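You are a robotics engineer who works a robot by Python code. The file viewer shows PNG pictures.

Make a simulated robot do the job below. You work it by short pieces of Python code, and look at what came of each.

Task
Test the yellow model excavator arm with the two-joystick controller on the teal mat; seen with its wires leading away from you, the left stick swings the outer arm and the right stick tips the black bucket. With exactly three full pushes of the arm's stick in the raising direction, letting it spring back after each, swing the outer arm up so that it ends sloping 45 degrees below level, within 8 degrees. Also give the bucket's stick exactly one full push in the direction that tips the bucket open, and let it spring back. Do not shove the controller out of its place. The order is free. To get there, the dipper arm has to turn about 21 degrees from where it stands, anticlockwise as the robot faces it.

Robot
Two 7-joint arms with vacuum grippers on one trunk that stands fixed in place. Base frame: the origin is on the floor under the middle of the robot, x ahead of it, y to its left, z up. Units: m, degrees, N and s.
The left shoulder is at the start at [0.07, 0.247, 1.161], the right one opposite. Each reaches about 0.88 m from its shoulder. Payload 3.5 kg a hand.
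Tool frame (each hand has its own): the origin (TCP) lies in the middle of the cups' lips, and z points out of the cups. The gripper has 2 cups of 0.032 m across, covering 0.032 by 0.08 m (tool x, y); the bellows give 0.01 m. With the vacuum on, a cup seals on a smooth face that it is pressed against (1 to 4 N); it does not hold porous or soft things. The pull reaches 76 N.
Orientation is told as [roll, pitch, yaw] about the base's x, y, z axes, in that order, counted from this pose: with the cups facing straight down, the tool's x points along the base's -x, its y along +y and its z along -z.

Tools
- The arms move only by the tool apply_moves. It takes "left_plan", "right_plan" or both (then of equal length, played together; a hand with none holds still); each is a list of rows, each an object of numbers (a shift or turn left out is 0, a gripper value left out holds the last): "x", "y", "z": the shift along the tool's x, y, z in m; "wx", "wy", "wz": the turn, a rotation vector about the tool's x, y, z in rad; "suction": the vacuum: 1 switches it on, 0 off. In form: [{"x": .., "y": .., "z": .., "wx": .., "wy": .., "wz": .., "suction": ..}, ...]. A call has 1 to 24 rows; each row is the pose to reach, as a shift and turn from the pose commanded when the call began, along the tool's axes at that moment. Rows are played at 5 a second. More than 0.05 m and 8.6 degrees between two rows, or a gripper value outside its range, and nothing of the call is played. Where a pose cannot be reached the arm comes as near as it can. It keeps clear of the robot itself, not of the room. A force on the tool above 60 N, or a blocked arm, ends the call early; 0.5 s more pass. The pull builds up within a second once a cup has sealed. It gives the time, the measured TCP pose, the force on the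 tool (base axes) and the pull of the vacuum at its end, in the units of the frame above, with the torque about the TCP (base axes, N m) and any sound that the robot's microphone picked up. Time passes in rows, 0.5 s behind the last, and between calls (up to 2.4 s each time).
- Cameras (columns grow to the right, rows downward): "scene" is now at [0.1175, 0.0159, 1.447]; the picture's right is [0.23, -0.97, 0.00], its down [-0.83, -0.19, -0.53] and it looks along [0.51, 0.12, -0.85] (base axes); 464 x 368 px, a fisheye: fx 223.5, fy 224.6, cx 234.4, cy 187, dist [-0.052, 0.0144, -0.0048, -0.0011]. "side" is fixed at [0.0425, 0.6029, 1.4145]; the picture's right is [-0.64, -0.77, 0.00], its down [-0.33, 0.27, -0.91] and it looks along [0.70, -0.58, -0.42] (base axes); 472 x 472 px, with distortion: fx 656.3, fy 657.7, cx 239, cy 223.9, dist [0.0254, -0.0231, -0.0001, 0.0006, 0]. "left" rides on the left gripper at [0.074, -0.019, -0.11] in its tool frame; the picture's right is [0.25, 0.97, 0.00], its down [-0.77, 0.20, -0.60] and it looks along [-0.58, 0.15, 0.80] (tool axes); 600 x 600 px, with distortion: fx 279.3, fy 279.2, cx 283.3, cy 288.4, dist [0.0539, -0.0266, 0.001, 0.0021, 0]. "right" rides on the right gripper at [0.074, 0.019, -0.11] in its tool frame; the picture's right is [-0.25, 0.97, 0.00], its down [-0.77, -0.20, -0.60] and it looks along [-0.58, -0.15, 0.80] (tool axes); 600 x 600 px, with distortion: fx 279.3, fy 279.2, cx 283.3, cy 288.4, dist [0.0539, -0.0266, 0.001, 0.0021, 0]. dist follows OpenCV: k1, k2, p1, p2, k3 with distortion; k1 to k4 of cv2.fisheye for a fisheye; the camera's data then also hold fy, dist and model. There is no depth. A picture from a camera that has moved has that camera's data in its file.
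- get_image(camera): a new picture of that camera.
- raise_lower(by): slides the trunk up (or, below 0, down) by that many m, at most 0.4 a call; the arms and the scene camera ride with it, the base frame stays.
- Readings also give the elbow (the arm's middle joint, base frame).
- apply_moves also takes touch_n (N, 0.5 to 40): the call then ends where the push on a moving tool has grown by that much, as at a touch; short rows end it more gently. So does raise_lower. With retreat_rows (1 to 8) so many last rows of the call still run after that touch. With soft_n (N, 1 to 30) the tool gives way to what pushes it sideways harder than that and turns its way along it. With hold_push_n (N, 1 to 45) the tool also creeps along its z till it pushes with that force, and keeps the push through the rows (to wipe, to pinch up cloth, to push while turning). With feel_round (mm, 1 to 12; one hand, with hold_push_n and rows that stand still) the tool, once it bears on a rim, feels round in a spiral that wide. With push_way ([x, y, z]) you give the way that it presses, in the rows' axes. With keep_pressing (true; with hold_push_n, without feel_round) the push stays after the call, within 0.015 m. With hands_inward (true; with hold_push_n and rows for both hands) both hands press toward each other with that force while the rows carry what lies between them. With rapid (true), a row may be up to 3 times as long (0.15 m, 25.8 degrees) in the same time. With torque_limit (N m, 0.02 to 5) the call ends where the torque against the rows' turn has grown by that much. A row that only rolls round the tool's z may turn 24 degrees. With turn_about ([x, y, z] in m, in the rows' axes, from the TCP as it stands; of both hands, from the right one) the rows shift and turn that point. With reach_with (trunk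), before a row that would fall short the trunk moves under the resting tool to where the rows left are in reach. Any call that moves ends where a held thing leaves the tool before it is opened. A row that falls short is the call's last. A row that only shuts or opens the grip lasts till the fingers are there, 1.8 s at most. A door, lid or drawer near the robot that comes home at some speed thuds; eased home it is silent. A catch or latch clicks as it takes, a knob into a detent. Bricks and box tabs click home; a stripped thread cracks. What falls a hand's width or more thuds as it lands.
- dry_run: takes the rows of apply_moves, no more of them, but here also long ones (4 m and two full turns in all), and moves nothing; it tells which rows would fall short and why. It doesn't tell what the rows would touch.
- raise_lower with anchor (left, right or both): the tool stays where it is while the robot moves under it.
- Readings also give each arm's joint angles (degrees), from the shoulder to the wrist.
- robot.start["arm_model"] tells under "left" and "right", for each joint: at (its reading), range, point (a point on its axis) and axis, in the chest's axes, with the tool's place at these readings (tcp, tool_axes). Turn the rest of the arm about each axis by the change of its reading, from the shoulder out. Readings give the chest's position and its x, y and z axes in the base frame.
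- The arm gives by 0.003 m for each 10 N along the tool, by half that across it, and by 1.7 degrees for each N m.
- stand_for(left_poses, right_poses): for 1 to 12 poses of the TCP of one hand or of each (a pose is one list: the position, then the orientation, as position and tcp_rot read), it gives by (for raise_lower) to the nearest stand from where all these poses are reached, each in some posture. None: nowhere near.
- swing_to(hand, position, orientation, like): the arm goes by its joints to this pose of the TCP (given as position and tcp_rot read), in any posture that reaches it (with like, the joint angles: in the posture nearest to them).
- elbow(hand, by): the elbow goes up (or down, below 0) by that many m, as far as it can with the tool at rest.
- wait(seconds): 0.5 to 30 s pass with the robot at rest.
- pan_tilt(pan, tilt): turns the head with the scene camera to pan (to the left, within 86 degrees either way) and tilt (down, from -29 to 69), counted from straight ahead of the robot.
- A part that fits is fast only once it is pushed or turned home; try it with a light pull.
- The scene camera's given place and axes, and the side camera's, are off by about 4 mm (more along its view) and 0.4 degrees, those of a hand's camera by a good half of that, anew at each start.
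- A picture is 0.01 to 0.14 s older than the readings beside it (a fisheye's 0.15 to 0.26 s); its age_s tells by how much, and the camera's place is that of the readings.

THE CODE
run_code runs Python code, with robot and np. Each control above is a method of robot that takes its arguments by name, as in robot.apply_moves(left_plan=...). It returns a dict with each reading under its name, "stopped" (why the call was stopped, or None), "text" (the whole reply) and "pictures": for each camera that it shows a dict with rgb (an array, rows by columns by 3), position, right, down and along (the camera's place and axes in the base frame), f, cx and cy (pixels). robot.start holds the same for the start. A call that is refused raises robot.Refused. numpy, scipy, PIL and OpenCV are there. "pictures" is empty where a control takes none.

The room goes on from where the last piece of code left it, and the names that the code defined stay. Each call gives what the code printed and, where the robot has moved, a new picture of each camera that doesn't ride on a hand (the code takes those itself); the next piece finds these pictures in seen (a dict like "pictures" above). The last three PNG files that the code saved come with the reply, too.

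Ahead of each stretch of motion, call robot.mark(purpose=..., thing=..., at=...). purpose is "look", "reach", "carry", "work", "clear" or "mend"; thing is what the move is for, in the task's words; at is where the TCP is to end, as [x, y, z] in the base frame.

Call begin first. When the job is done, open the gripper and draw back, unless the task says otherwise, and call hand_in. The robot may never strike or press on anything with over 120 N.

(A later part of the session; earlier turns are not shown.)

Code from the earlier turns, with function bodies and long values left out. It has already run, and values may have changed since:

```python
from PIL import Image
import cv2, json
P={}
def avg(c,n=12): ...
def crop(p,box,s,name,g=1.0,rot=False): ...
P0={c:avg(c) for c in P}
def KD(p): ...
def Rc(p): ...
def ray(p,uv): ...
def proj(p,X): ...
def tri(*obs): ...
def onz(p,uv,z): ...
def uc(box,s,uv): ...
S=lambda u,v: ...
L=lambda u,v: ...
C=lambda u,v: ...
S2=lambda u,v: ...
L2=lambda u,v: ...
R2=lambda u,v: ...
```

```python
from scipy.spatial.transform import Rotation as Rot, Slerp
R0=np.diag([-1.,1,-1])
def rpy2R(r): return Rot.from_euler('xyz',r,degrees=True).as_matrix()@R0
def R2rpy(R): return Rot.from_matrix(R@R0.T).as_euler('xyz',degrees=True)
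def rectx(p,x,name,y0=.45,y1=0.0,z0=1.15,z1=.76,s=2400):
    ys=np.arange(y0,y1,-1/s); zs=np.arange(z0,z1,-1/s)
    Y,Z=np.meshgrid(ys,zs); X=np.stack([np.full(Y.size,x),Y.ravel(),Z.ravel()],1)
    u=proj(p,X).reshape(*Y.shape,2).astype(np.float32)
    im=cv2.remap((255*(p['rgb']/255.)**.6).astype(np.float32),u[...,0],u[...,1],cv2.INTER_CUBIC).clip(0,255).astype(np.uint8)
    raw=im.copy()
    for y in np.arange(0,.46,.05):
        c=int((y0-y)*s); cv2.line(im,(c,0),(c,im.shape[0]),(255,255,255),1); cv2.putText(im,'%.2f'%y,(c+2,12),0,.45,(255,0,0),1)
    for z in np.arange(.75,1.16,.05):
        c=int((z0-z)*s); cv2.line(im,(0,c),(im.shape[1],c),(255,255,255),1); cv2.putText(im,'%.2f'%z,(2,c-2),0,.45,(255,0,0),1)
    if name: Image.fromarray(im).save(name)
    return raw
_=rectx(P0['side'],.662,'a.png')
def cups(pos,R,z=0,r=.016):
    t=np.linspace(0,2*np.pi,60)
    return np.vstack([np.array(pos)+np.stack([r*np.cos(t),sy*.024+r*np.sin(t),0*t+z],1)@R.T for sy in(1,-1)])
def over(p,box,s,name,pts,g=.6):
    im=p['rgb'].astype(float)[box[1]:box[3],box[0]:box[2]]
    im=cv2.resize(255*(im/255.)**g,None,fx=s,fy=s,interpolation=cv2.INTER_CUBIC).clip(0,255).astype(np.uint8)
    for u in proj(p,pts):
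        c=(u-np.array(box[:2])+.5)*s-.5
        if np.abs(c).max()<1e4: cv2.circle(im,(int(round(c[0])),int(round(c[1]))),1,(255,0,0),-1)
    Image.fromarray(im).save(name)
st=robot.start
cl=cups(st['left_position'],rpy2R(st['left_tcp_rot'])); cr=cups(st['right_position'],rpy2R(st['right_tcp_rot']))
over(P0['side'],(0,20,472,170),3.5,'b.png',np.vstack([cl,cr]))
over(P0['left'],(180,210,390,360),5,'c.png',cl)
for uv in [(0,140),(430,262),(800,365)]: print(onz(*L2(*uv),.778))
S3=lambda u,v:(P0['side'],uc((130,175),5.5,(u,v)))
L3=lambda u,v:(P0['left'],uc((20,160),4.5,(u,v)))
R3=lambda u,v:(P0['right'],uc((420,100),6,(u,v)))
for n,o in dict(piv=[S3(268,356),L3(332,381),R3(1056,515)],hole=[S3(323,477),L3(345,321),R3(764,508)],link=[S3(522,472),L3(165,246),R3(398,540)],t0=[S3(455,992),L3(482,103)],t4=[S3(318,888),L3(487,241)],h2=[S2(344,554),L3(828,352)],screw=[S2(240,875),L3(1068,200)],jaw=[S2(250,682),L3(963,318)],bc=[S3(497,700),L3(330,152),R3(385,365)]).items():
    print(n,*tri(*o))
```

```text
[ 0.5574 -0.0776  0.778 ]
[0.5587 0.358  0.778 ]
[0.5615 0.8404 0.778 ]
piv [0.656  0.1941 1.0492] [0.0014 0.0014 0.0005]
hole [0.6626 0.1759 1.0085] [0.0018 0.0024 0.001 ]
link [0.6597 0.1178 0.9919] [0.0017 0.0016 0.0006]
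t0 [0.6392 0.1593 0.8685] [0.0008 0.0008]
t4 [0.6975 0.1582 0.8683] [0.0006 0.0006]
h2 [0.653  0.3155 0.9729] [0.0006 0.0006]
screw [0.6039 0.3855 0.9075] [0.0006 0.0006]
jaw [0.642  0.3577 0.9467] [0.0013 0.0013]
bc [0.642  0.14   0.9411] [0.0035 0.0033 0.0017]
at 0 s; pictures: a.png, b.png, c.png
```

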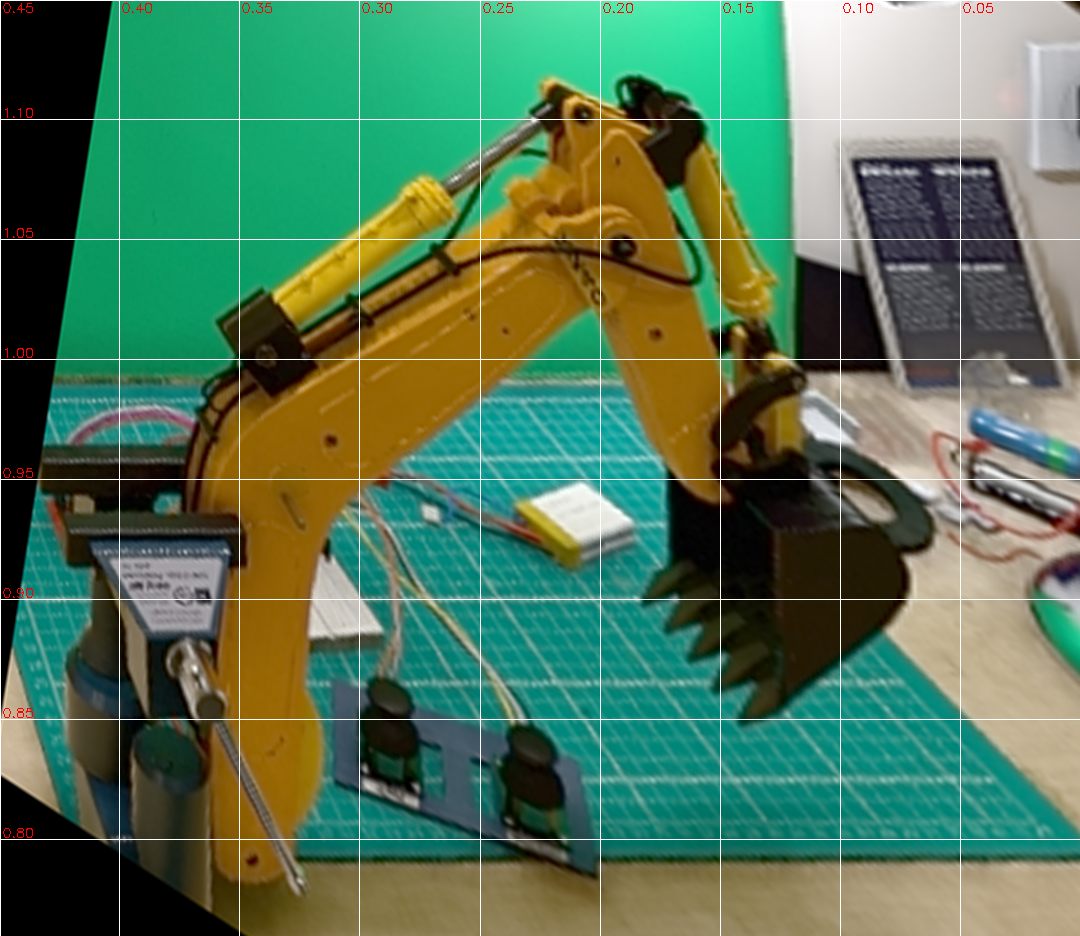

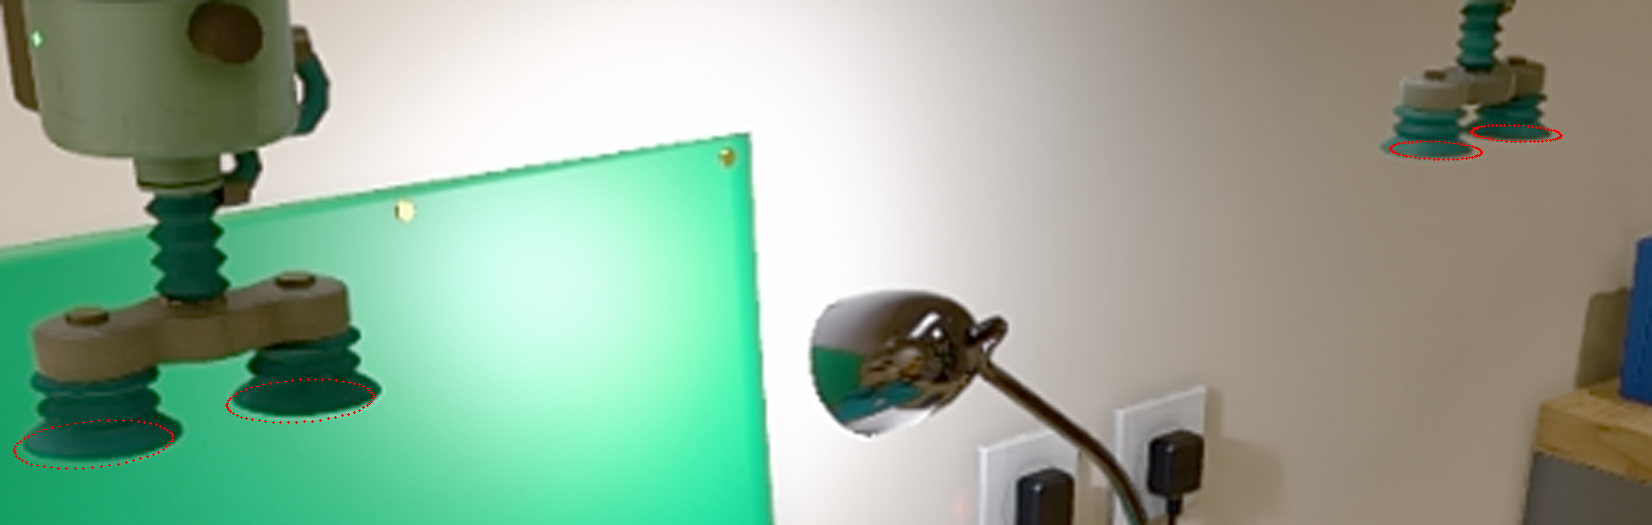

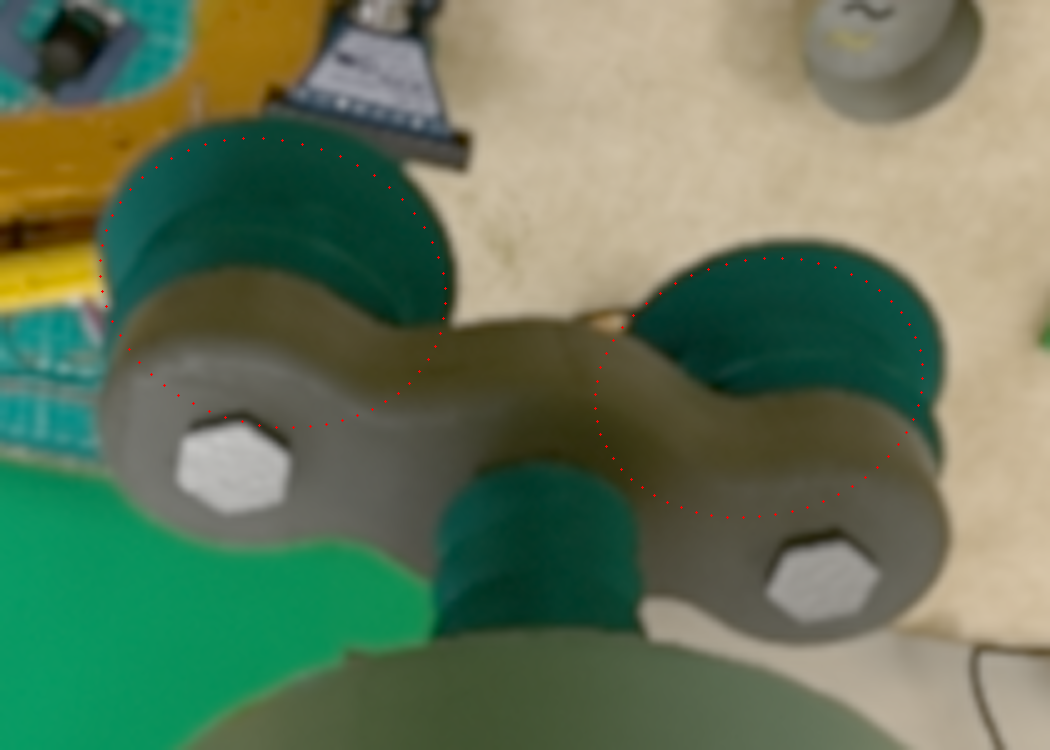

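```python
from scipy.spatial import cKDTree
def prism(poly,x0,x1,st=.003):
    poly=np.array(poly); ys=np.arange(poly[:,0].min(),poly[:,0].max(),st); zs=np.arange(poly[:,1].min(),poly[:,1].max(),st)
    c=(poly*1e4).astype(np.float32)
    return np.array([(x,y,z) for y in ys for z in zs if cv2.pointPolygonTest(c,(y*1e4,z*1e4),True)>-10 for x in np.linspace(x0,x1,10)])
boom=prism([(.36,.79),(.335,.79),(.32,.85),(.326,.89),(.32,.93),(.305,.948),(.255,.992),(.21,1.03),(.18,1.05),(.23,1.11),(.36,1.03),(.376,.96)],.651,.686)
dip=prism([(.21,1.03),(.183,.97),(.162,.946),(.14,.95),(.115,.99),(.165,1.11),(.225,1.11)],.654,.683)
buck=prism([(.16,.867),(.146,.89),(.142,.943),(.10,.945),(.088,.915),(.12,.885)],.638,.699)
vise=np.vstack([prism([(.35,.95),(.43,.95),(.43,.78),(.37,.78),(.36,.9)],.62,.70),np.linspace([.604,.385,.9075],[.608,.35,.838],30),prism([(.375,.92),(.40,.92),(.40,.895),(.375,.895)],.598,.63)])
OBS={k:cKDTree(v) for k,v in dict(boom=boom,dip=dip,buck=buck,vise=vise).items()}
def cyl(cx,cy,r,z0,z1):
    t=np.linspace(0,2*np.pi,24,endpoint=False)
    return np.array([(cx+r*np.cos(a),cy+r*np.sin(a),z) for a in t for z in np.linspace(z0,z1,max(2,int(abs(z1-z0)/.006)))])
sph=np.random.RandomState(0).randn(150,3); sph/=np.linalg.norm(sph,axis=1)[:,None]
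TOOL=np.vstack([cyl(0,.024,.016,0,-.026),cyl(0,-.024,.016,0,-.026),cyl(0,0,.01,-.026,-.058),cyl(0,0,.031,-.058,-.11),cyl(0,0,.038,-.065,-.135),cyl(0,0,.043,-.135,-.23),np.array([.08,-.021,-.118])+.026*sph])
def Rtool(head,tilt,roll):
    return Rot.from_euler('z',head,degrees=True).as_matrix()@Rot.from_euler('y',-tilt,degrees=True).as_matrix()@R0@Rot.from_euler('z',-roll,degrees=True).as_matrix()
def lipoff(R):
    dn=np.array([0,0,-1.]); v=dn-(dn@R[:,2])*R[:,2]; v/=np.linalg.norm(v)
    return .024*R[:,1]+.016*v
def clear(pos,R):
    X=pos+TOOL@R.T
    return {k:round(float(t.query(X)[0].min()),3) for k,t in OBS.items()}
capA=np.array([.7098,.2617,.8163]); capB=np.array([.6872,.2127,.8162]); fw=np.array([.912,-.41,0])
for h,t,r in [(0,50,60),(-10,50,60),(-10,50,75),(-5,55,70),(0,55,70),(-10,55,60),(-10,60,60),(-15,45,60),(-10,55,45)]:
    R=Rtool(h,t,r); print(h,t,r)
    for n,c in(('B',capB),('A',capA)):
        for s in(0,.018):
            print('   ',n,s,clear(c+s*fw+[0,0,-.006]-lipoff(R),R))
```

```text
0 50 60
    B 0 {'boom': 0.053, 'dip': 0.022, 'buck': 0.006, 'vise': 0.108}
    B 0.018 {'boom': 0.048, 'dip': 0.007, 'buck': 0.0, 'vise': 0.114}
    A 0 {'boom': 0.013, 'dip': 0.029, 'buck': 0.001, 'vise': 0.058}
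    A 0.018 {'boom': 0.009, 'dip': 0.023, 'buck': 0.001, 'vise': 0.065}
-10 50 60
    B 0 {'boom': 0.045, 'dip': 0.03, 'buck': 0.01, 'vise': 0.093}
    B 0.018 {'boom': 0.039, 'dip': 0.015, 'buck': 0.004, 'vise': 0.097}
    A 0 {'boom': 0.006, 'dip': 0.041, 'buck': 0.019, 'vise': 0.04}
    A 0.018 {'boom': 0.002, 'dip': 0.031, 'buck': 0.006, 'vise': 0.046}
-10 50 75
    B 0 {'boom': 0.04, 'dip': 0.031, 'buck': 0.005, 'vise': 0.087}
    B 0.018 {'boom': 0.034, 'dip': 0.015, 'buck': 0.0, 'vise': 0.091}
    A 0 {'boom': 0.0, 'dip': 0.02, 'buck': 0.016, 'vise': 0.035}
    A 0.018 {'boom': 0.0, 'dip': 0.009, 'buck': 0.007, 'vise': 0.04}
-5 55 70
    B 0 {'boom': 0.055, 'dip': 0.034, 'buck': 0.012, 'vise': 0.099}
    B 0.018 {'boom': 0.051, 'dip': 0.023, 'buck': 0.001, 'vise': 0.103}
    A 0 {'boom': 0.016, 'dip': 0.032, 'buck': 0.011, 'vise': 0.047}
    A 0.018 {'boom': 0.012, 'dip': 0.021, 'buck': 0.001, 'vise': 0.052}
0 55 70
    B 0 {'boom': 0.059, 'dip': 0.03, 'buck': 0.005, 'vise': 0.107}
    B 0.018 {'boom': 0.055, 'dip': 0.018, 'buck': 0.001, 'vise': 0.112}
    A 0 {'boom': 0.02, 'dip': 0.025, 'buck': 0.002, 'vise': 0.056}
    A 0.018 {'boom': 0.016, 'dip': 0.017, 'buck': 0.001, 'vise': 0.062}
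-10 55 60
    B 0 {'boom': 0.055, 'dip': 0.037, 'buck': 0.01, 'vise': 0.095}
    B 0.018 {'boom': 0.05, 'dip': 0.026, 'buck': 0.005, 'vise': 0.098}
    A 0 {'boom': 0.015, 'dip': 0.051, 'buck': 0.02, 'vise': 0.042}
    A 0.018 {'boom': 0.01, 'dip': 0.041, 'buck': 0.008, 'vise': 0.045}
-10 60 60
    B 0 {'boom': 0.064, 'dip': 0.043, 'buck': 0.01, 'vise': 0.097}
    B 0.018 {'boom': 0.059, 'dip': 0.033, 'buck': 0.005, 'vise': 0.1}
    A 0 {'boom': 0.025, 'dip': 0.061, 'buck': 0.023, 'vise': 0.045}
    A 0.018 {'boom': 0.02, 'dip': 0.05, 'buck': 0.007, 'vise': 0.047}
-15 45 60
    B 0 {'boom': 0.031, 'dip': 0.022, 'buck': 0.009, 'vise': 0.085}
    B 0.018 {'boom': 0.023, 'dip': 0.008, 'buck': 0.003, 'vise': 0.089}
    A 0 {'boom': 0.001, 'dip': 0.039, 'buck': 0.026, 'vise': 0.033}
    A 0.018 {'boom': 0.001, 'dip': 0.027, 'buck': 0.014, 'vise': 0.04}
-10 55 45
    B 0 {'boom': 0.061, 'dip': 0.037, 'buck': 0.002, 'vise': 0.1}
    B 0.018 {'boom': 0.056, 'dip': 0.026, 'buck': 0.002, 'vise': 0.103}
    A 0 {'boom': 0.021, 'dip': 0.059, 'buck': 0.029, 'vise': 0.047}
    A 0.018 {'boom': 0.016, 'dip': 0.048, 'buck': 0.013, 'vise': 0.05}
at 0 s; pictures: none, as the robot has not moved
```

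```python
for t in (45,50,55):
    res=[]
    for h in range(-15,16,5):
        for r in (30,35,40,50,60):
            R=Rtool(h,t,r)
            c=[min(clear(capA+s*fw+[0,0,dz]-lipoff(R),R).values()) for s,dz in((0,-.004),(.018,-.006),(.016,.005))]
            res.append((min(c),h,r,c))
    res.sort(reverse=True); print(t,res[:5])
cmd=dict(p=np.array([.5005,.4045,1.2603]),R=R0.copy())
def rows_of(poses):
    out=[]
    for p,R in poses:
        d=cmd['R'].T@(np.array(p)-cmd['p']); w=Rot.from_matrix(cmd['R'].T@R).as_rotvec()
        out.append(dict(x=float(d[0]),y=float(d[1]),z=float(d[2]),wx=float(w[0]),wy=float(w[1]),wz=float(w[2])))
    return out
def ease(n):
    v=np.minimum(1,np.minimum(np.arange(n)+.7,n-np.arange(n)-.3)/3); return np.cumsum(v)/v.sum()
Rw=Rtool(-3,52,40)
pre=capA+np.array([-.075,.008,.03])-lipoff(Rw)
print(pre,R2rpy(Rw))
def bez(pts,t):
    pts=[np.array(p,float) for p in pts]
    while len(pts)>1: pts=[a*(1-t)+b*t for a,b in zip(pts,pts[1:])]
    return pts[0]
sl=Slerp([0,1],Rot.from_matrix([cmd['R'],Rw]))
path=[(bez([cmd['p'],[.53,.27,.98],pre],t),sl(min(1,t)).as_matrix()) for t in ease(20)]
print([min(clear(*q).values()) for q in path])
print(max(np.linalg.norm(a[0]-b[0]) for a,b in zip(path,path[1:])))
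print(robot.dry_run(left_plan=rows_of(path+[(capA+.02*fw-lipoff(Rw),Rw),(capB-.03*fw-lipoff(Rw),Rw)]))['text'])
print(robot.stand_for(left_poses=[list(capA-lipoff(Rw))+list(R2rpy(Rw))])['text'])
```

```text
45 [(0.002, -5, 35, [0.008, 0.003, 0.002]), (0.002, -5, 30, [0.01, 0.005, 0.002]), (0.001, 15, 50, [0.001, 0.001, 0.001]), (0.001, 10, 40, [0.001, 0.001, 0.001]), (0.001, 10, 30, [0.002, 0.001, 0.001])]
50 [(0.011, -5, 30, [0.02, 0.012, 0.011]), (0.007, -5, 35, [0.018, 0.007, 0.009]), (0.006, -10, 30, [0.017, 0.012, 0.006]), (0.004, -10, 35, [0.015, 0.009, 0.004]), (0.003, -5, 40, [0.017, 0.003, 0.006])]
55 [(0.018, -5, 30, [0.031, 0.018, 0.018]), (0.016, -10, 30, [0.026, 0.022, 0.016]), (0.014, -10, 35, [0.024, 0.02, 0.014]), (0.012, -10, 40, [0.022, 0.016, 0.012]), (0.011, -5, 35, [0.028, 0.011, 0.012])]
[0.6532 0.2503 0.8711] [-39.4452 -37.1318  50.7319]
[0.237, 0.22, 0.194, 0.168, 0.144, 0.124, 0.107, 0.094, 0.086, 0.077, 0.068, 0.058, 0.049, 0.045, 0.047, 0.047, 0.042, 0.038, 0.036, 0.036]
0.03311379766004654
every row is in reach
by: 0.0
at 0 s; pictures: scene, side
```

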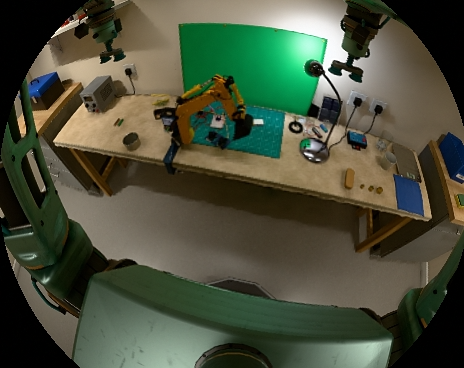

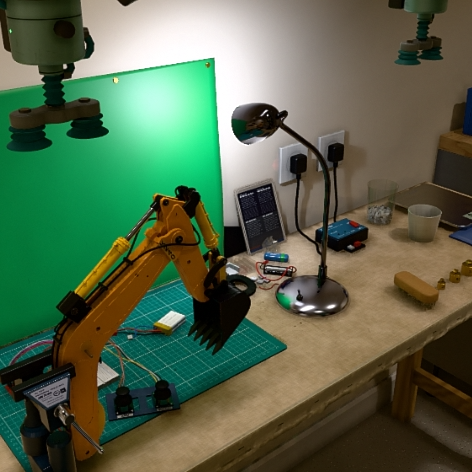

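```python
from scipy.optimize import least_squares
Rw=Rtool(-5,55,30)
AM=robot.start['arm_model']['left']
def fk(q,chest=np.array([0,0,1.1602])):
    R=np.eye(3);t=np.zeros(3);pts=[]
    for i in range(7):
        p=np.array(AM['point'][i]);a=np.array(AM['axis'][i]);pts.append(R@p+t+chest)
        Ri=Rot.from_rotvec(a/np.linalg.norm(a)*np.radians(q[i]-AM['at'][i])).as_matrix()
        t=t+R@(p-Ri@p);R=R@Ri
    return R@np.array(AM['tcp'])+t+chest,R@np.array(AM['tool_axes']).T,np.array(pts)
def ik(p,R,q0):
    def f(q):
        a,b,_=fk(q);return np.r_[(a-p)*1000,Rot.from_matrix(b@R.T).as_rotvec()*300,(q-q0)*.02]
    rg=np.array(AM['range']);return least_squares(f,q0,bounds=(rg[:,0],rg[:,1])).x
pre=capA+np.array([-.07,.008,.022])-lipoff(Rw)
sl=Slerp([0,1],Rot.from_matrix([cmd['R'],Rw]))
path=[(bez([cmd['p'],[.53,.27,.96],pre],t),sl(min(1,t)).as_matrix()) for t in ease(20)]
q=np.array(AM['at'])
for i,(p,R) in enumerate(path+[(capA+.02*fw-lipoff(Rw),Rw)]):
    q=ik(p,R,q)
    if i%4==3 or i==20: print(q.round(0),fk(q)[2][3:6].round(3).tolist(),min(clear(p,R).values()))
print(robot.stand_for(right_poses=[list(capA-lipoff(Rw))+list(R2rpy(Rw))])['text'])
print(robot.dry_run(left_plan=rows_of(path+[(capA+.02*fw-lipoff(Rw),Rw),(capB-.03*fw-lipoff(Rw),Rw)]))['text'])
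```

```text
[160.  -4. -32. 102. -33. -51.   3.] [[0.218, 0.237, 1.487], [0.418, 0.374, 1.399], [0.485, 0.373, 1.36]] 0.165
[152.  -6. -26. 116. -29. -18.   6.] [[0.261, 0.222, 1.463], [0.421, 0.337, 1.296], [0.47, 0.333, 1.236]] 0.096
[139.  -6. -19. 119. -26.  11.  11.] [[0.325, 0.221, 1.411], [0.439, 0.309, 1.196], [0.468, 0.3, 1.125]] 0.057
[125.  -5. -13. 113. -21.  34.  19.] [[0.38, 0.22, 1.338], [0.464, 0.283, 1.103], [0.481, 0.274, 1.027]] 0.044
[116.  -5.  -9. 105. -14.  44.  26.] [[0.404, 0.222, 1.288], [0.484, 0.266, 1.046], [0.499, 0.261, 0.97]] 0.036
[107.  -5.  -7.  83.  -8.  31.  31.] [[0.419, 0.222, 1.237], [0.555, 0.247, 1.019], [0.587, 0.245, 0.948]] 0.014
by: None
every row is in reach
at 0 s; pictures: scene, side
```

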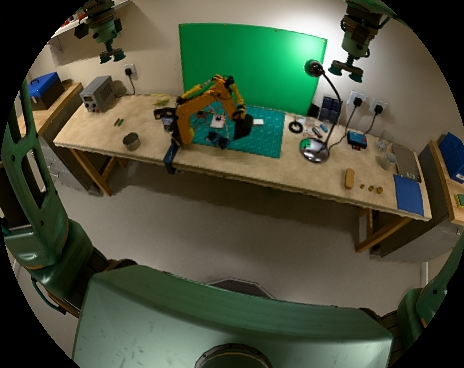

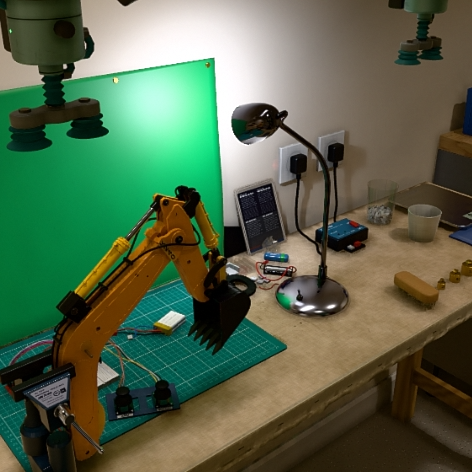

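```python
LOG=[]
def go(poses,**kw):
    r=robot.apply_moves(left_plan=rows_of(poses),**kw)
    cmd['p']=np.array(poses[-1][0],float);cmd['R']=poses[-1][1].copy()
    LOG.append(r)
    return r
def show(r):
    print({k:r[k] for k in('stopped','clock','left_position','left_tcp_rot','left_force','left_torque','chest position')},'cmd',cmd['p'],R2rpy(cmd['R']))
robot.mark(purpose='reach',thing="the arm's stick (left joystick)",at=[float(v) for v in pre])
r=go(path); print(r['text']); show(r); print(r['pictures'].keys())
P1={c:avg(c,8) for c in P}
crop(P1['left'],(0,0,600,600),1.8,'a.png',.6,True)
crop(P1['right'],(420,100,600,260),6,'b.png',.6)
crop(P1['side'],(0,170,300,472),3.5,'c.png',.7)
```

```text
clock: 4.4
left_position: [0.6554, 0.2486, 0.8615]
left_tcp_rot: [-35.1, -45.1, 39.8]
left_force: [0.4, 0.1, 0.4]
left_torque: [-0.01, 0.02, 0.0]
left_pull: 0.1
left_joint angles: [115.8, -5.3, -9.8, 105.0, -14.0, 43.6, 26.6]
left_elbow: [0.4044, 0.2188, 1.2892]
right_position: [0.5521, -0.1201, 1.2468]
right_tcp_rot: [0.0, 0.0, 0.1]
right_force: [0.1, 1.4, 0.0]
right_torque: [0.0, -0.01, -0.01]
right_pull: 0.0
right_joint angles: [152.2, -2.6, 31.1, 73.2, 54.9, -75.3, -24.9]
right_elbow: [0.2619, -0.214, 1.4622]
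left joints allow a turn about the tool's z of: [50.0, -250.0]
trunk travel left (down, up): [-0.657, 0.183]
chest position: [-0.0001, 0.0, 1.1601]
chest axes: [[1.0, 0.0, -0.0002], [0.0, 1.0, 0.0002], [0.0002, -0.0002, 1.0]]
head pan, tilt: [13.2, 58.3]
{'stopped': None, 'clock': 4.4, 'left_position': [0.6554, 0.2486, 0.8615], 'left_tcp_rot': [-35.1, -45.1, 39.8], 'left_force': [0.4, 0.1, 0.4], 'left_torque': [-0.01, 0.02, 0.0], 'chest position': [-0.0001, 0.0, 1.1601]} cmd [0.654  0.2476 0.8612] [-35.5296 -45.1866  40.1879]
dict_keys([])
at 4 s; pictures: scene, side, a.png, b.png, c.png
```

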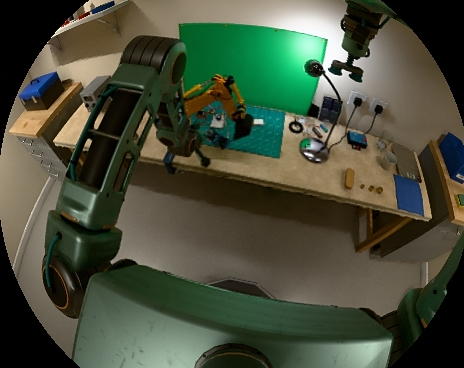

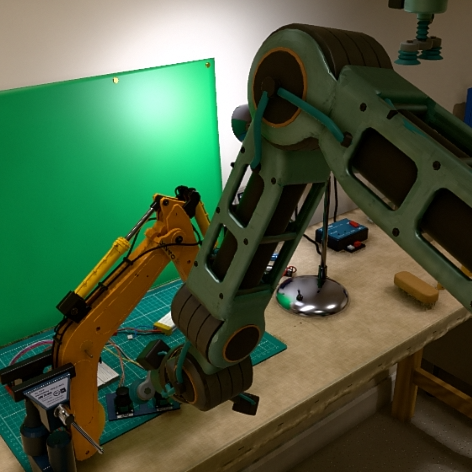

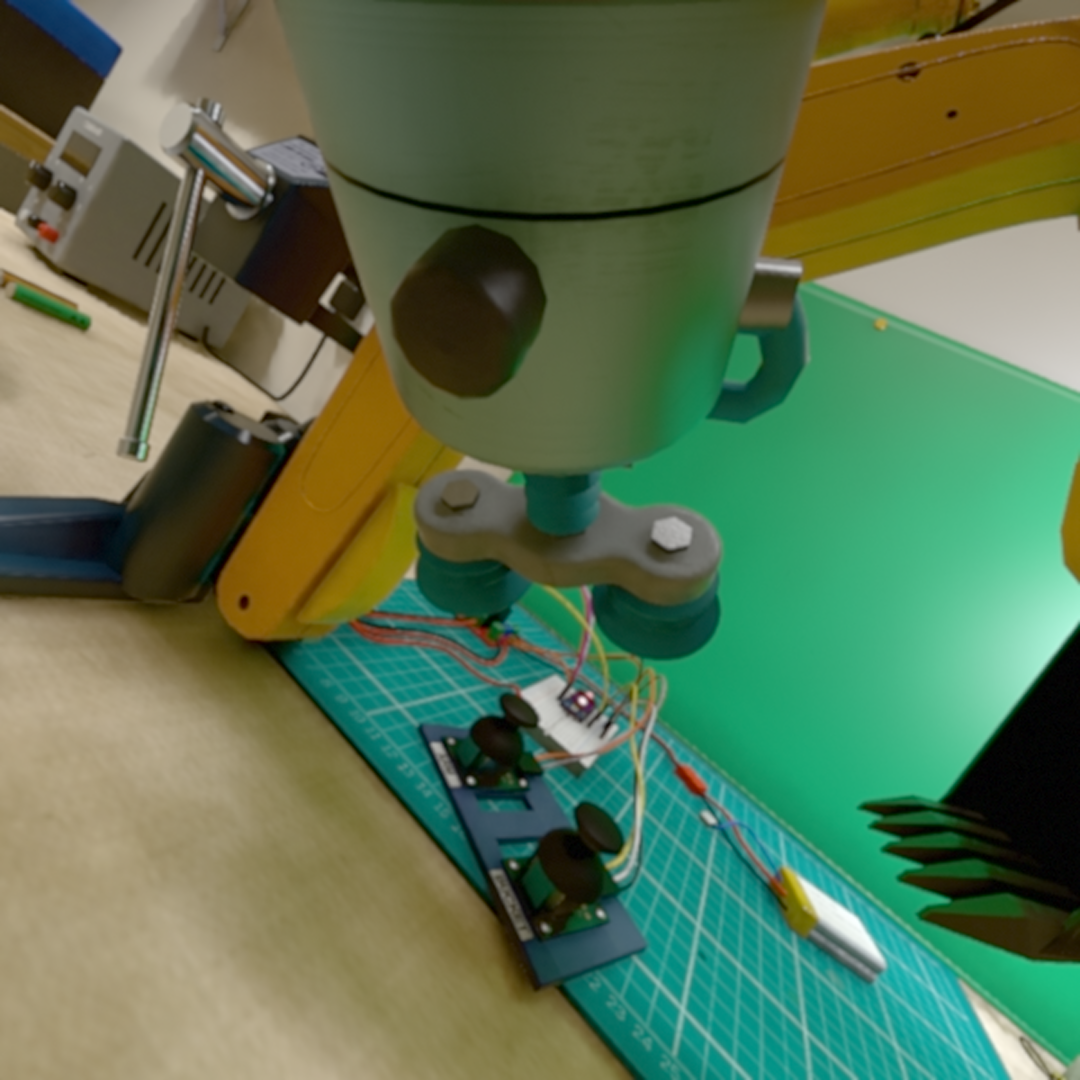

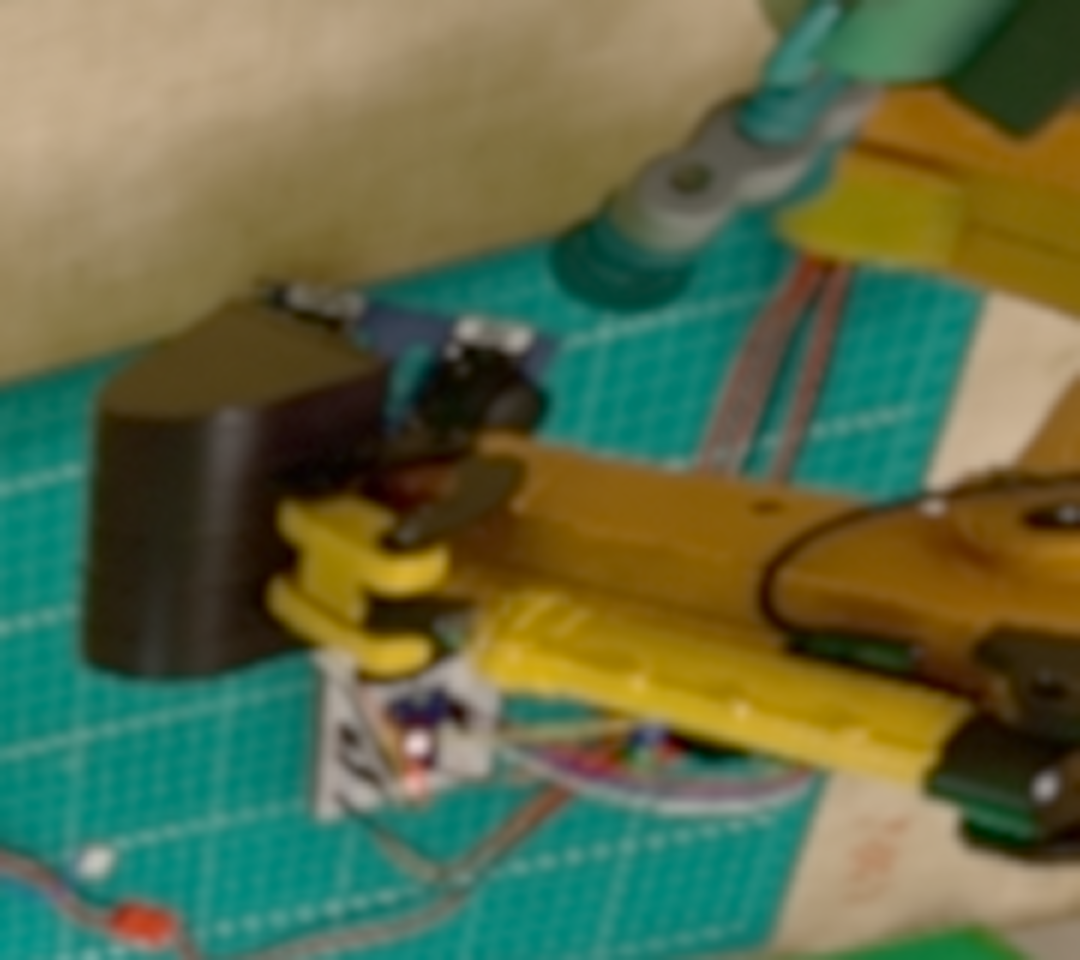

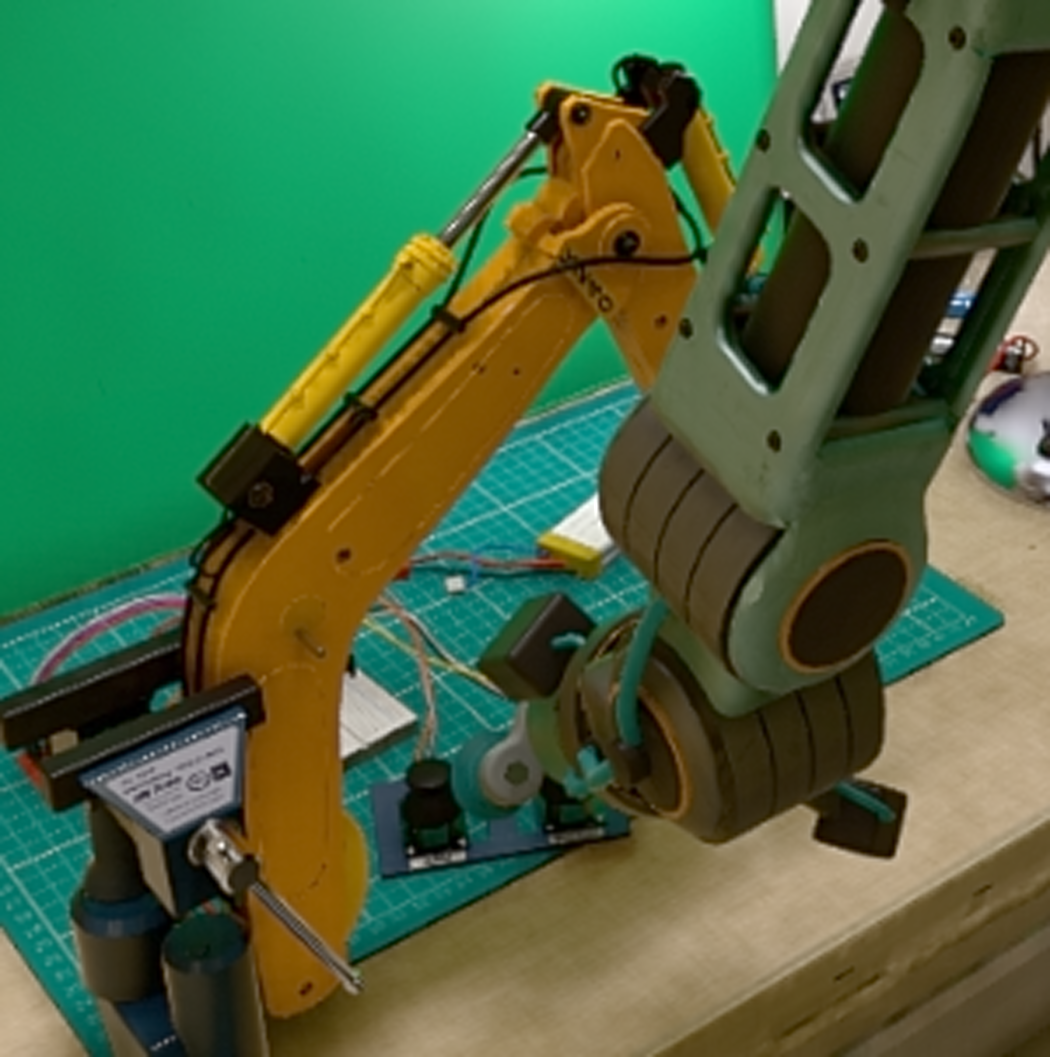

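```python
crop(P1['left'],(230,40,380,225),6,'a.png',.45,True)
crop(P1['right'],(480,0,600,170),6,'b.png',.6)
crop(P1['side'],(100,320,220,430),9,'c.png',.5)
```

```text
at 4 s; pictures: a.png, b.png, c.png
```

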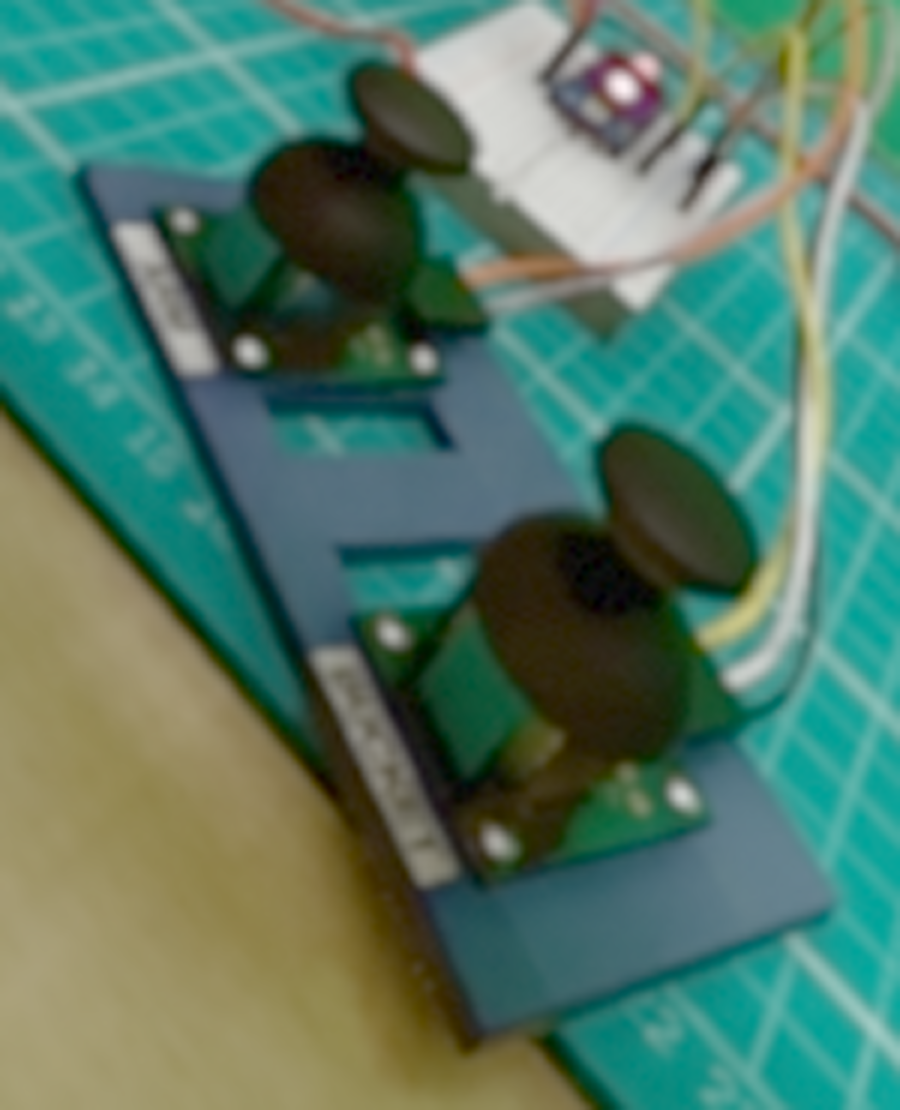

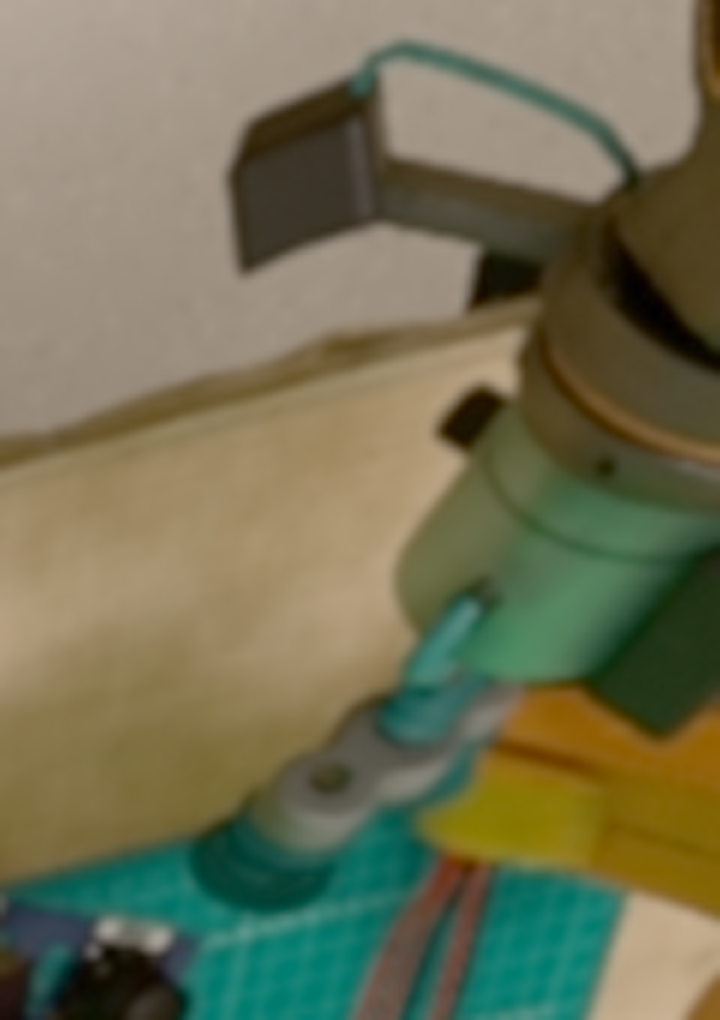

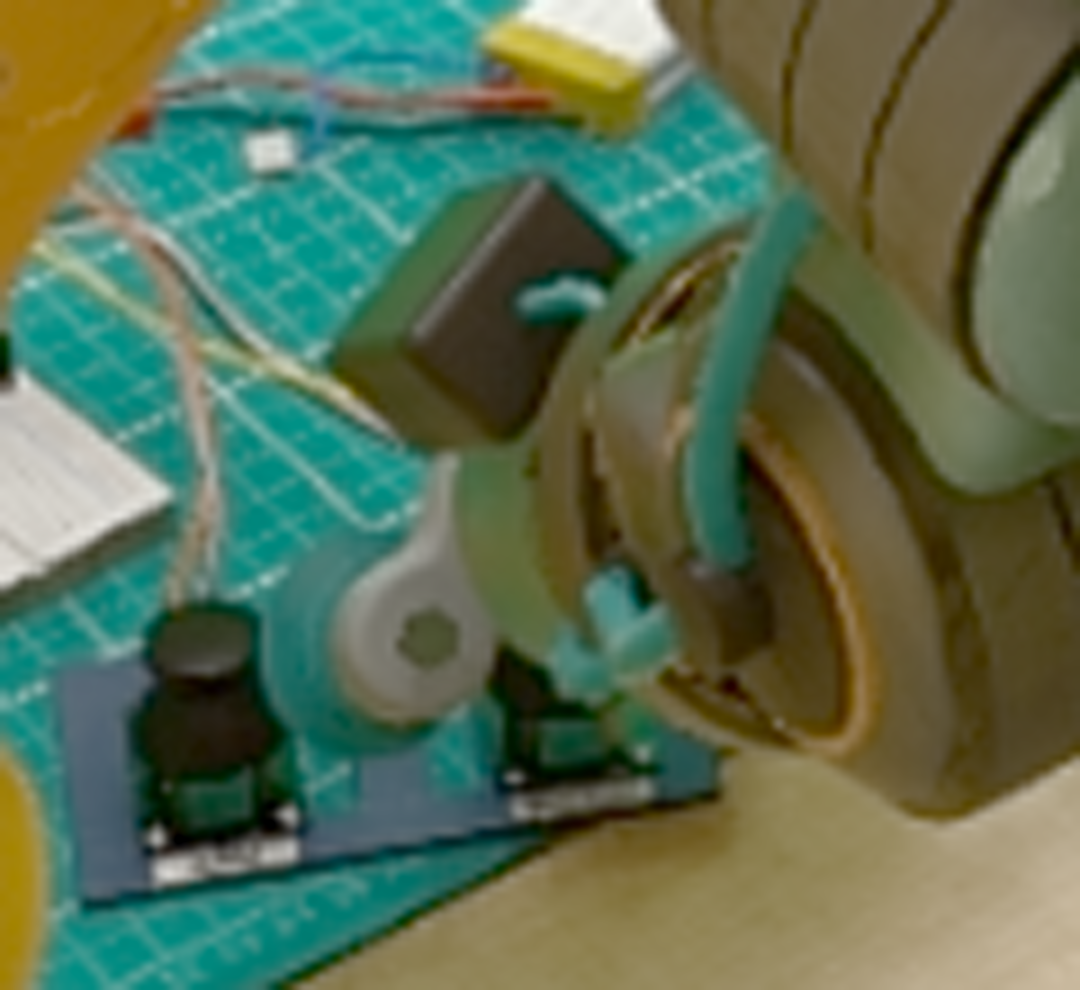

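```python
from scipy.ndimage import map_coordinates
def ucr(box,s,uv): return (box[2]-(uv[0]+.5)/s-.5, box[3]-(uv[1]+.5)/s-.5)
L4=lambda u,v:(P1['left'],ucr((230,40,380,225),6,(u,v)))
L5=lambda u,v:(P1['left'],ucr((0,0,600,600),1.8,(u,v)))
S4=lambda u,v:(P0['side'],uc((100,320),9,(u,v)))
S5=lambda u,v:(P0['side'],uc((0,0),6,(u,v)))
S6=lambda u,v:(P0['side'],uc((0,20),3.5,(u,v)))
R4=lambda u,v:(P0['right'],uc((480,0),6,(u,v)))
def edges(p,c,angs,r0,r1,ch=None,sign=1):
    g=p['rgb'].mean(2) if ch is None else p['rgb'][...,ch]; out=[]
    for a in np.radians(angs):
        rr=np.arange(r0,r1,.1); v=map_coordinates(g,[c[1]+rr*np.sin(a),c[0]+rr*np.cos(a)],order=3)
        k=np.argmax(sign*np.gradient(v)); out.append((c[0]+rr[k]*np.cos(a),c[1]+rr[k]*np.sin(a)))
    return np.array(out)
eM=edges(P0['left'],(235,264),range(190,370,8),24,42,0)   # -y cup
eP=edges(P0['left'],(335,285),range(215,365,8),20,42,0)   # +y cup
g=P1['left']['rgb'].mean(2); ring=[]
for u in range(175,410,15):
    col=g[470:520,u]; k=np.argmin(col-np.convolve(col,np.ones(9)/9,'same')); w=np.maximum(0,col[k-4:k+5].max()-col[k-4:k+5]); ring.append((u,470+k-4+(w**2@np.arange(9))/(w**2).sum()))
T0=(np.array(st['left_position']),rpy2R(st['left_tcp_rot'])); T1=(np.array(r['left_position']),rpy2R(r['left_tcp_rot']))
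TR=(np.array(st['right_position']),rpy2R(st['right_tcp_rot']))
for n_,d_ in(('side',P0),('left',P0),('right',P0),('scene',P0),('left',P1),('side',P1),('right',P1),('scene',P1)): d_[n_]['name']=n_
print((P1['left']['position']-T1[0])@T1[1],(P0['left']['position']-T0[0])@T0[1])
def corr(p,e):
    q=dict(p);R=Rc(p);q['position']=p['position']+R@e[:3];R=R@Rot.from_rotvec(e[3:6]).as_matrix()
    q['right'],q['down'],q['along']=R.T;return q
obs=dict(capA=[S(279,262),L4(410,118)],capB=[S(670,197),L4(677,510)],
 nl=[S(143,548),L(765,510),L4(88,168)],nr=[S(850,424),L(300,195),L4(482,1030)],fr=[S(792,183),L(170,405),L4(833,900)],
 al=[S(224,481),L4(181,220)],ar=[S(370,459),L4(249,352),R3(452,350)],bl=[S(622,414),L4(392,633)],br=[S(763,387),L4(495,843)],
 foot=[S2(306,988),L5(244,602)],handle=[S2(352,983),L3(993,124),L5(134,447)],
 t0=[S3(455,992),L3(482,103),L5(917,913)],t4=[S3(318,888),L3(487,241),L5(858,806)],
 piv=[S3(268,356),L3(332,381),R3(1056,515)],hole=[S3(323,477),L3(345,321),R3(764,508)],link=[S3(522,472),L3(165,246),R3(398,540)],
 h3=[S3(97,556),L5(952,114)],matnr=[S2(1002,618),L3(133,14),R2(581,315)],conn=[S4(270,151),L5(709,819),R3(95,861)])
names=list(obs); X0=np.array([tri(*obs[n])[0] for n in names])
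def res(x,verb=False):
    E=dict(left=x[0:6],side=x[6:12],right=x[12:18]); zb,rl,zr,rr_=x[18:22]; e0=x[22:28]; X=x[28:].reshape(-1,3)
    def cam(p):
        q=corr(p,E[p['name']])
        return corr(q,e0) if p is P0['left'] else q
    out=[]
    for n,Xi in zip(names,X):
        for p,u in obs[n]:
            d=proj(cam(p),Xi)[0]-u; out+=list(d/.6)
            if verb: print(n,p['name'],d.round(1),end='; ')
    pl=cam(P1['left']); ps=cam(P0['side']); pr=cam(P0['right'])
    W=lambda T,v:T[0]+T[1]@np.array(v)
    ex=[(pl,W(T1,[0,-.024,zb]),uc((180,210),5,(233,470)),.6),(pl,W(T1,[0,.024,zb]),uc((180,210),5,(823,582)),.6),
        (ps,W(T1,[0,.024,zb]),S4(428,638)[1],1),(pr,W(T1,[0,-.024,zb]),R4(328,778)[1],1),
        (ps,W(T0,[0,.024,zb]),S5(149,657)[1],1.3),(ps,W(T0,[0,-.024,zb]),S5(505,596)[1],1.3),(ps,W(T0,[0,.024,0]),S5(177,868)[1],1.3),(ps,W(T0,[0,-.024,0]),S5(527,796)[1],1.3),
        (ps,W(TR,[0,.024,0]),S6(1427,149)[1],1.3),(ps,W(TR,[0,-.024,0]),S6(1508,132)[1],1.3)]
    for p,Xw,u,s in ex:
        d=proj(p,Xw)[0]-u; out+=list(d/s)
        if verb: print('tool',d.round(1))
    for es,cy,z,rad in((eM,-.024,0,rl),(eP,.024,0,rl),(ring,0,zr,rr_)):
        dd=[]
        for u in es:
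            o,d=ray(pl,u);o=(o-T1[0])@T1[1];d=d@T1[1]
            if cy==0:
                t=np.linspace(-1.4,1.,400); cc=np.stack([rad*np.cos(t),rad*np.sin(t),0*t+z],1)-o
                k=np.argmin(np.linalg.norm(np.cross(cc,d),axis=1)); tg=np.array([-np.sin(t[k]),np.cos(t[k]),0]); nn=np.cross(tg,d); dd.append(cc[k]@nn/np.linalg.norm(nn))
            else:
                q=o+d*(z-o[2])/d[2]; dd.append(np.hypot(q[0],q[1]-cy)-rad)
        out+=list(np.array(dd)/.0004)
        if verb: print((np.array(dd)*1000).round(1))
    out+=list(E['left']/([.002]*3+[.004]*3))+list(E['right']/([.002]*3+[.005]*3))+list(E['side']/([.004]*3+[.007]*3))+[(rl-.016)/.0003]+list(e0/([.001]*3+[.002]*3))
    return np.array(out)
x0=np.r_[np.zeros(18),-.028,.016,-.095,.029,np.zeros(6),X0.ravel()]
sol=least_squares(res,x0,loss='soft_l1',x_scale=.001,max_nfev=25); xs=sol.x; res(xs,True)
print(xs[:28]); PT=dict(zip(names,xs[28:].reshape(-1,3))); E=dict(left=xs[:6],side=xs[6:12],right=xs[12:18],scene=np.zeros(6))
for n in PT: print(n,PT[n])
```

```text
[ 0.0761 -0.0208 -0.1103] [ 0.0748 -0.02   -0.1103]
capA side [-0.   0.3]; capA left [-0.1  0. ]; capB side [-0.   0.1]; capB left [-0.1  0. ]; nl side [0.2 0. ]; nl left [-0.4  0.8]; nl left [0.2 0. ]; nr side [-0.1  0.2]; nr left [-0.5 -0.1]; nr left [0. 0.]; fr side [0.  0.2]; fr left [-0.1  0. ]; fr left [-0.  0.]; al side [0. 0.]; al left [-0.  0.]; ar side [-0.1 -0.4]; ar left [ 0.1 -0.1]; ar right [ 0.  -0.1]; bl side [-0.  -0.3]; bl left [ 0.1 -0. ]; br side [-0. -0.]; br left [ 0. -0.]; foot side [0.  0.1]; foot left [-0.  0.]; handle side [ 0.2 -0.4]; handle left [1.3 0. ]; handle left [ 0.  -0.1]; t0 side [-1.  0.]; t0 left [-0.6 -0.4]; t0 left [ 0. -0.]; t4 side [-0.1 -0.1]; t4 left [ 0.5 -0. ]; t4 left [-0.1 -0.1]; piv side [ 0.  -0.1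]; piv left [ 0.1 -0.3]; piv right [0.  0.2]; hole side [-0.3  0.2]; hole left [-0.4  0.3]; hole right [-0.  -0.3]; link side [ 0.1 -0.3]; link left [ 0.3 -0.3]; link right [-0.   0.1]; h3 side [-0.6  0.3]; h3 left [-0.2 -0. ]; matnr side [0.4 0.1]; matnr left [0.  0.1]; matnr right [0.3 0.3]; conn side [0.2 0.1]; conn left [0.1 0.3]; conn right [-0.4 -0. ]; tool [ 0.1 -0.4]
tool [0.1 0.2]
tool [0.2 0.3]
tool [ 0.2 -0.2]
tool [-0.  -0.2]
tool [ 0.2 -0.5]
tool [0.4 0.5]
tool [0.1 0.3]
tool [ 0.9 -0.5]
tool [ 0.6 -0.5]
[ 0.2 -0.   0.1  0.  -0.  -0.   0.1 -0.1 -0.2 -0.2  2.6  1.7  3.1  3.3
  3.7  4.5 -0.1 -0.2 -0.2 -0.2 -0.1 -0.1 -0.1]
[-0.  -0.  -0.1 -0.1 -0.1 -0.  -0.1 -0.1 -0.2 -0.1 -0.1 -0.1 -0.2 -0.1
 -0.1 -0.   0.   0.1  0.1]
[ 0.  0.  0.  0. -0.  0. -0.  0.  0. -0. -0. -0. -0. -0. -0. -0.]
[-0.0005  0.0021  0.0036 -0.0033 -0.0006 -0.001  -0.0003  0.0012 -0.007
 -0.0016  0.0003  0.0005 -0.0004  0.0007  0.0007 -0.0025 -0.0033  0.0001
 -0.0274  0.0161 -0.0917  0.0258 -0.0001 -0.0004 -0.0002  0.0005 -0.0009
  0.0005]
capA [0.7259 0.2569 0.7974]
capB [0.7026 0.2053 0.7973]
nl [0.7188 0.2855 0.7666]
nr [0.6765 0.1932 0.766 ]
fr [0.7247 0.1702 0.7682]
al [0.7201 0.2716 0.77  ]
ar [0.7118 0.2526 0.7697]
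bl [0.6958 0.2197 0.7706]
br [0.6873 0.2008 0.7702]
foot [0.6653 0.3461 0.7834]
handle [0.6145 0.3503 0.8271]
t0 [0.6492 0.1533 0.8552]
t4 [0.7084 0.1528 0.8554]
piv [0.6595 0.1935 1.0462]
hole [0.6665 0.1752 1.005 ]
link [0.6633 0.1167 0.9883]
h3 [0.6653 0.2397 1.0071]
matnr [ 0.6886 -0.0326  0.7631]
conn [0.8759 0.1574 0.7668]
at 4 s; pictures: none, as the robot has not moved
```

```python
ps=corr(P0['side'],E['side']); pl1=corr(P1['left'],E['left']); pr=corr(P0['right'],E['right'])
CT=((pl1['position']-T1[0])@T1[1], T1[1].T@Rc(pl1)); print(CT[0])
def fb(x):
    a,b,z1,z2=x
    pts=np.array([[-a,b,z1],[-a,b,z2],[-a,-b,z2],[-a,-b,z1]])@T1[1].T+T1[0]
    u=np.array([S4(*q)[1] for q in[(330,360),(410,347),(538,170),(460,184)]])
    return np.r_[(proj(ps,pts)-u).ravel(),proj(pr,pts[3])[0]-R4(662,742)[1]]
sb=least_squares(fb,[.045,.015,-.07,-.1]); print(sb.x,sb.fun)
_=rectx(ps,.664,'a.png',z1=.74)
# cap silhouettes
def ell(c,a,b,R=np.eye(3)):
    return c,R@np.diag([a,a,b])
def sil(p,c,M,n=50):
    o=np.linalg.solve(M,p['position']-c); d=np.linalg.norm(o); w=o/d; u=np.cross(w,[0,0,1.]);u/=np.linalg.norm(u);v=np.cross(w,u)
    t=np.linspace(0,2*np.pi,n)[:,None]
    return c+(w/d+np.sqrt(1-1/d**2)*(np.cos(t)*u+np.sin(t)*v))@M.T
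dA=tri((ps,S(283,350)[1]),(pl1,L4(335,220)[1])); dB=tri((ps,S(675,285)[1]),(pl1,L4(582,640)[1])); print(dA,dB)
pts=np.vstack([sil(pl1,*ell(PT[k],.0098,.0035)) for k in('capA','capB')]+[sil(pl1,*ell(k[0],.0125,.009)) for k in(dA,dB)])
over(pl1,(230,40,380,225),6,'b.png',pts,.45)
pts=np.vstack([sil(ps,*ell(PT[k],.0098,.0035)) for k in('capA','capB')]+[sil(ps,*ell(k[0],.0125,.009)) for k in(dA,dB)])
over(ps,(95,365,195,435),10,'c.png',pts,.45)
for u in [S2(344,554),S2(580,113),S3(436,648),S2(250,682)]:
    o,d=ray(ps,u[1]); print(o+d*(.664-o[0])/d[0])
```

```text
[ 0.0723 -0.0203 -0.1086]
[ 0.046   0.0149 -0.0651 -0.0974] [-0.7257 -0.0339 -0.628  -0.2855  0.5695  0.068  -0.1051  0.8251 -0.0229
 -0.471 ]
(array([0.7266, 0.2571, 0.7812]), array([0.0004, 0.0004])) (array([0.7031, 0.205 , 0.7806]), array([0.0003, 0.0003]))
[0.664  0.3131 0.962 ]
[0.664  0.2071 1.0996]
[0.664  0.1442 0.9472]
[0.664  0.3528 0.9268]
at 4 s; pictures: a.png, b.png, c.png
```

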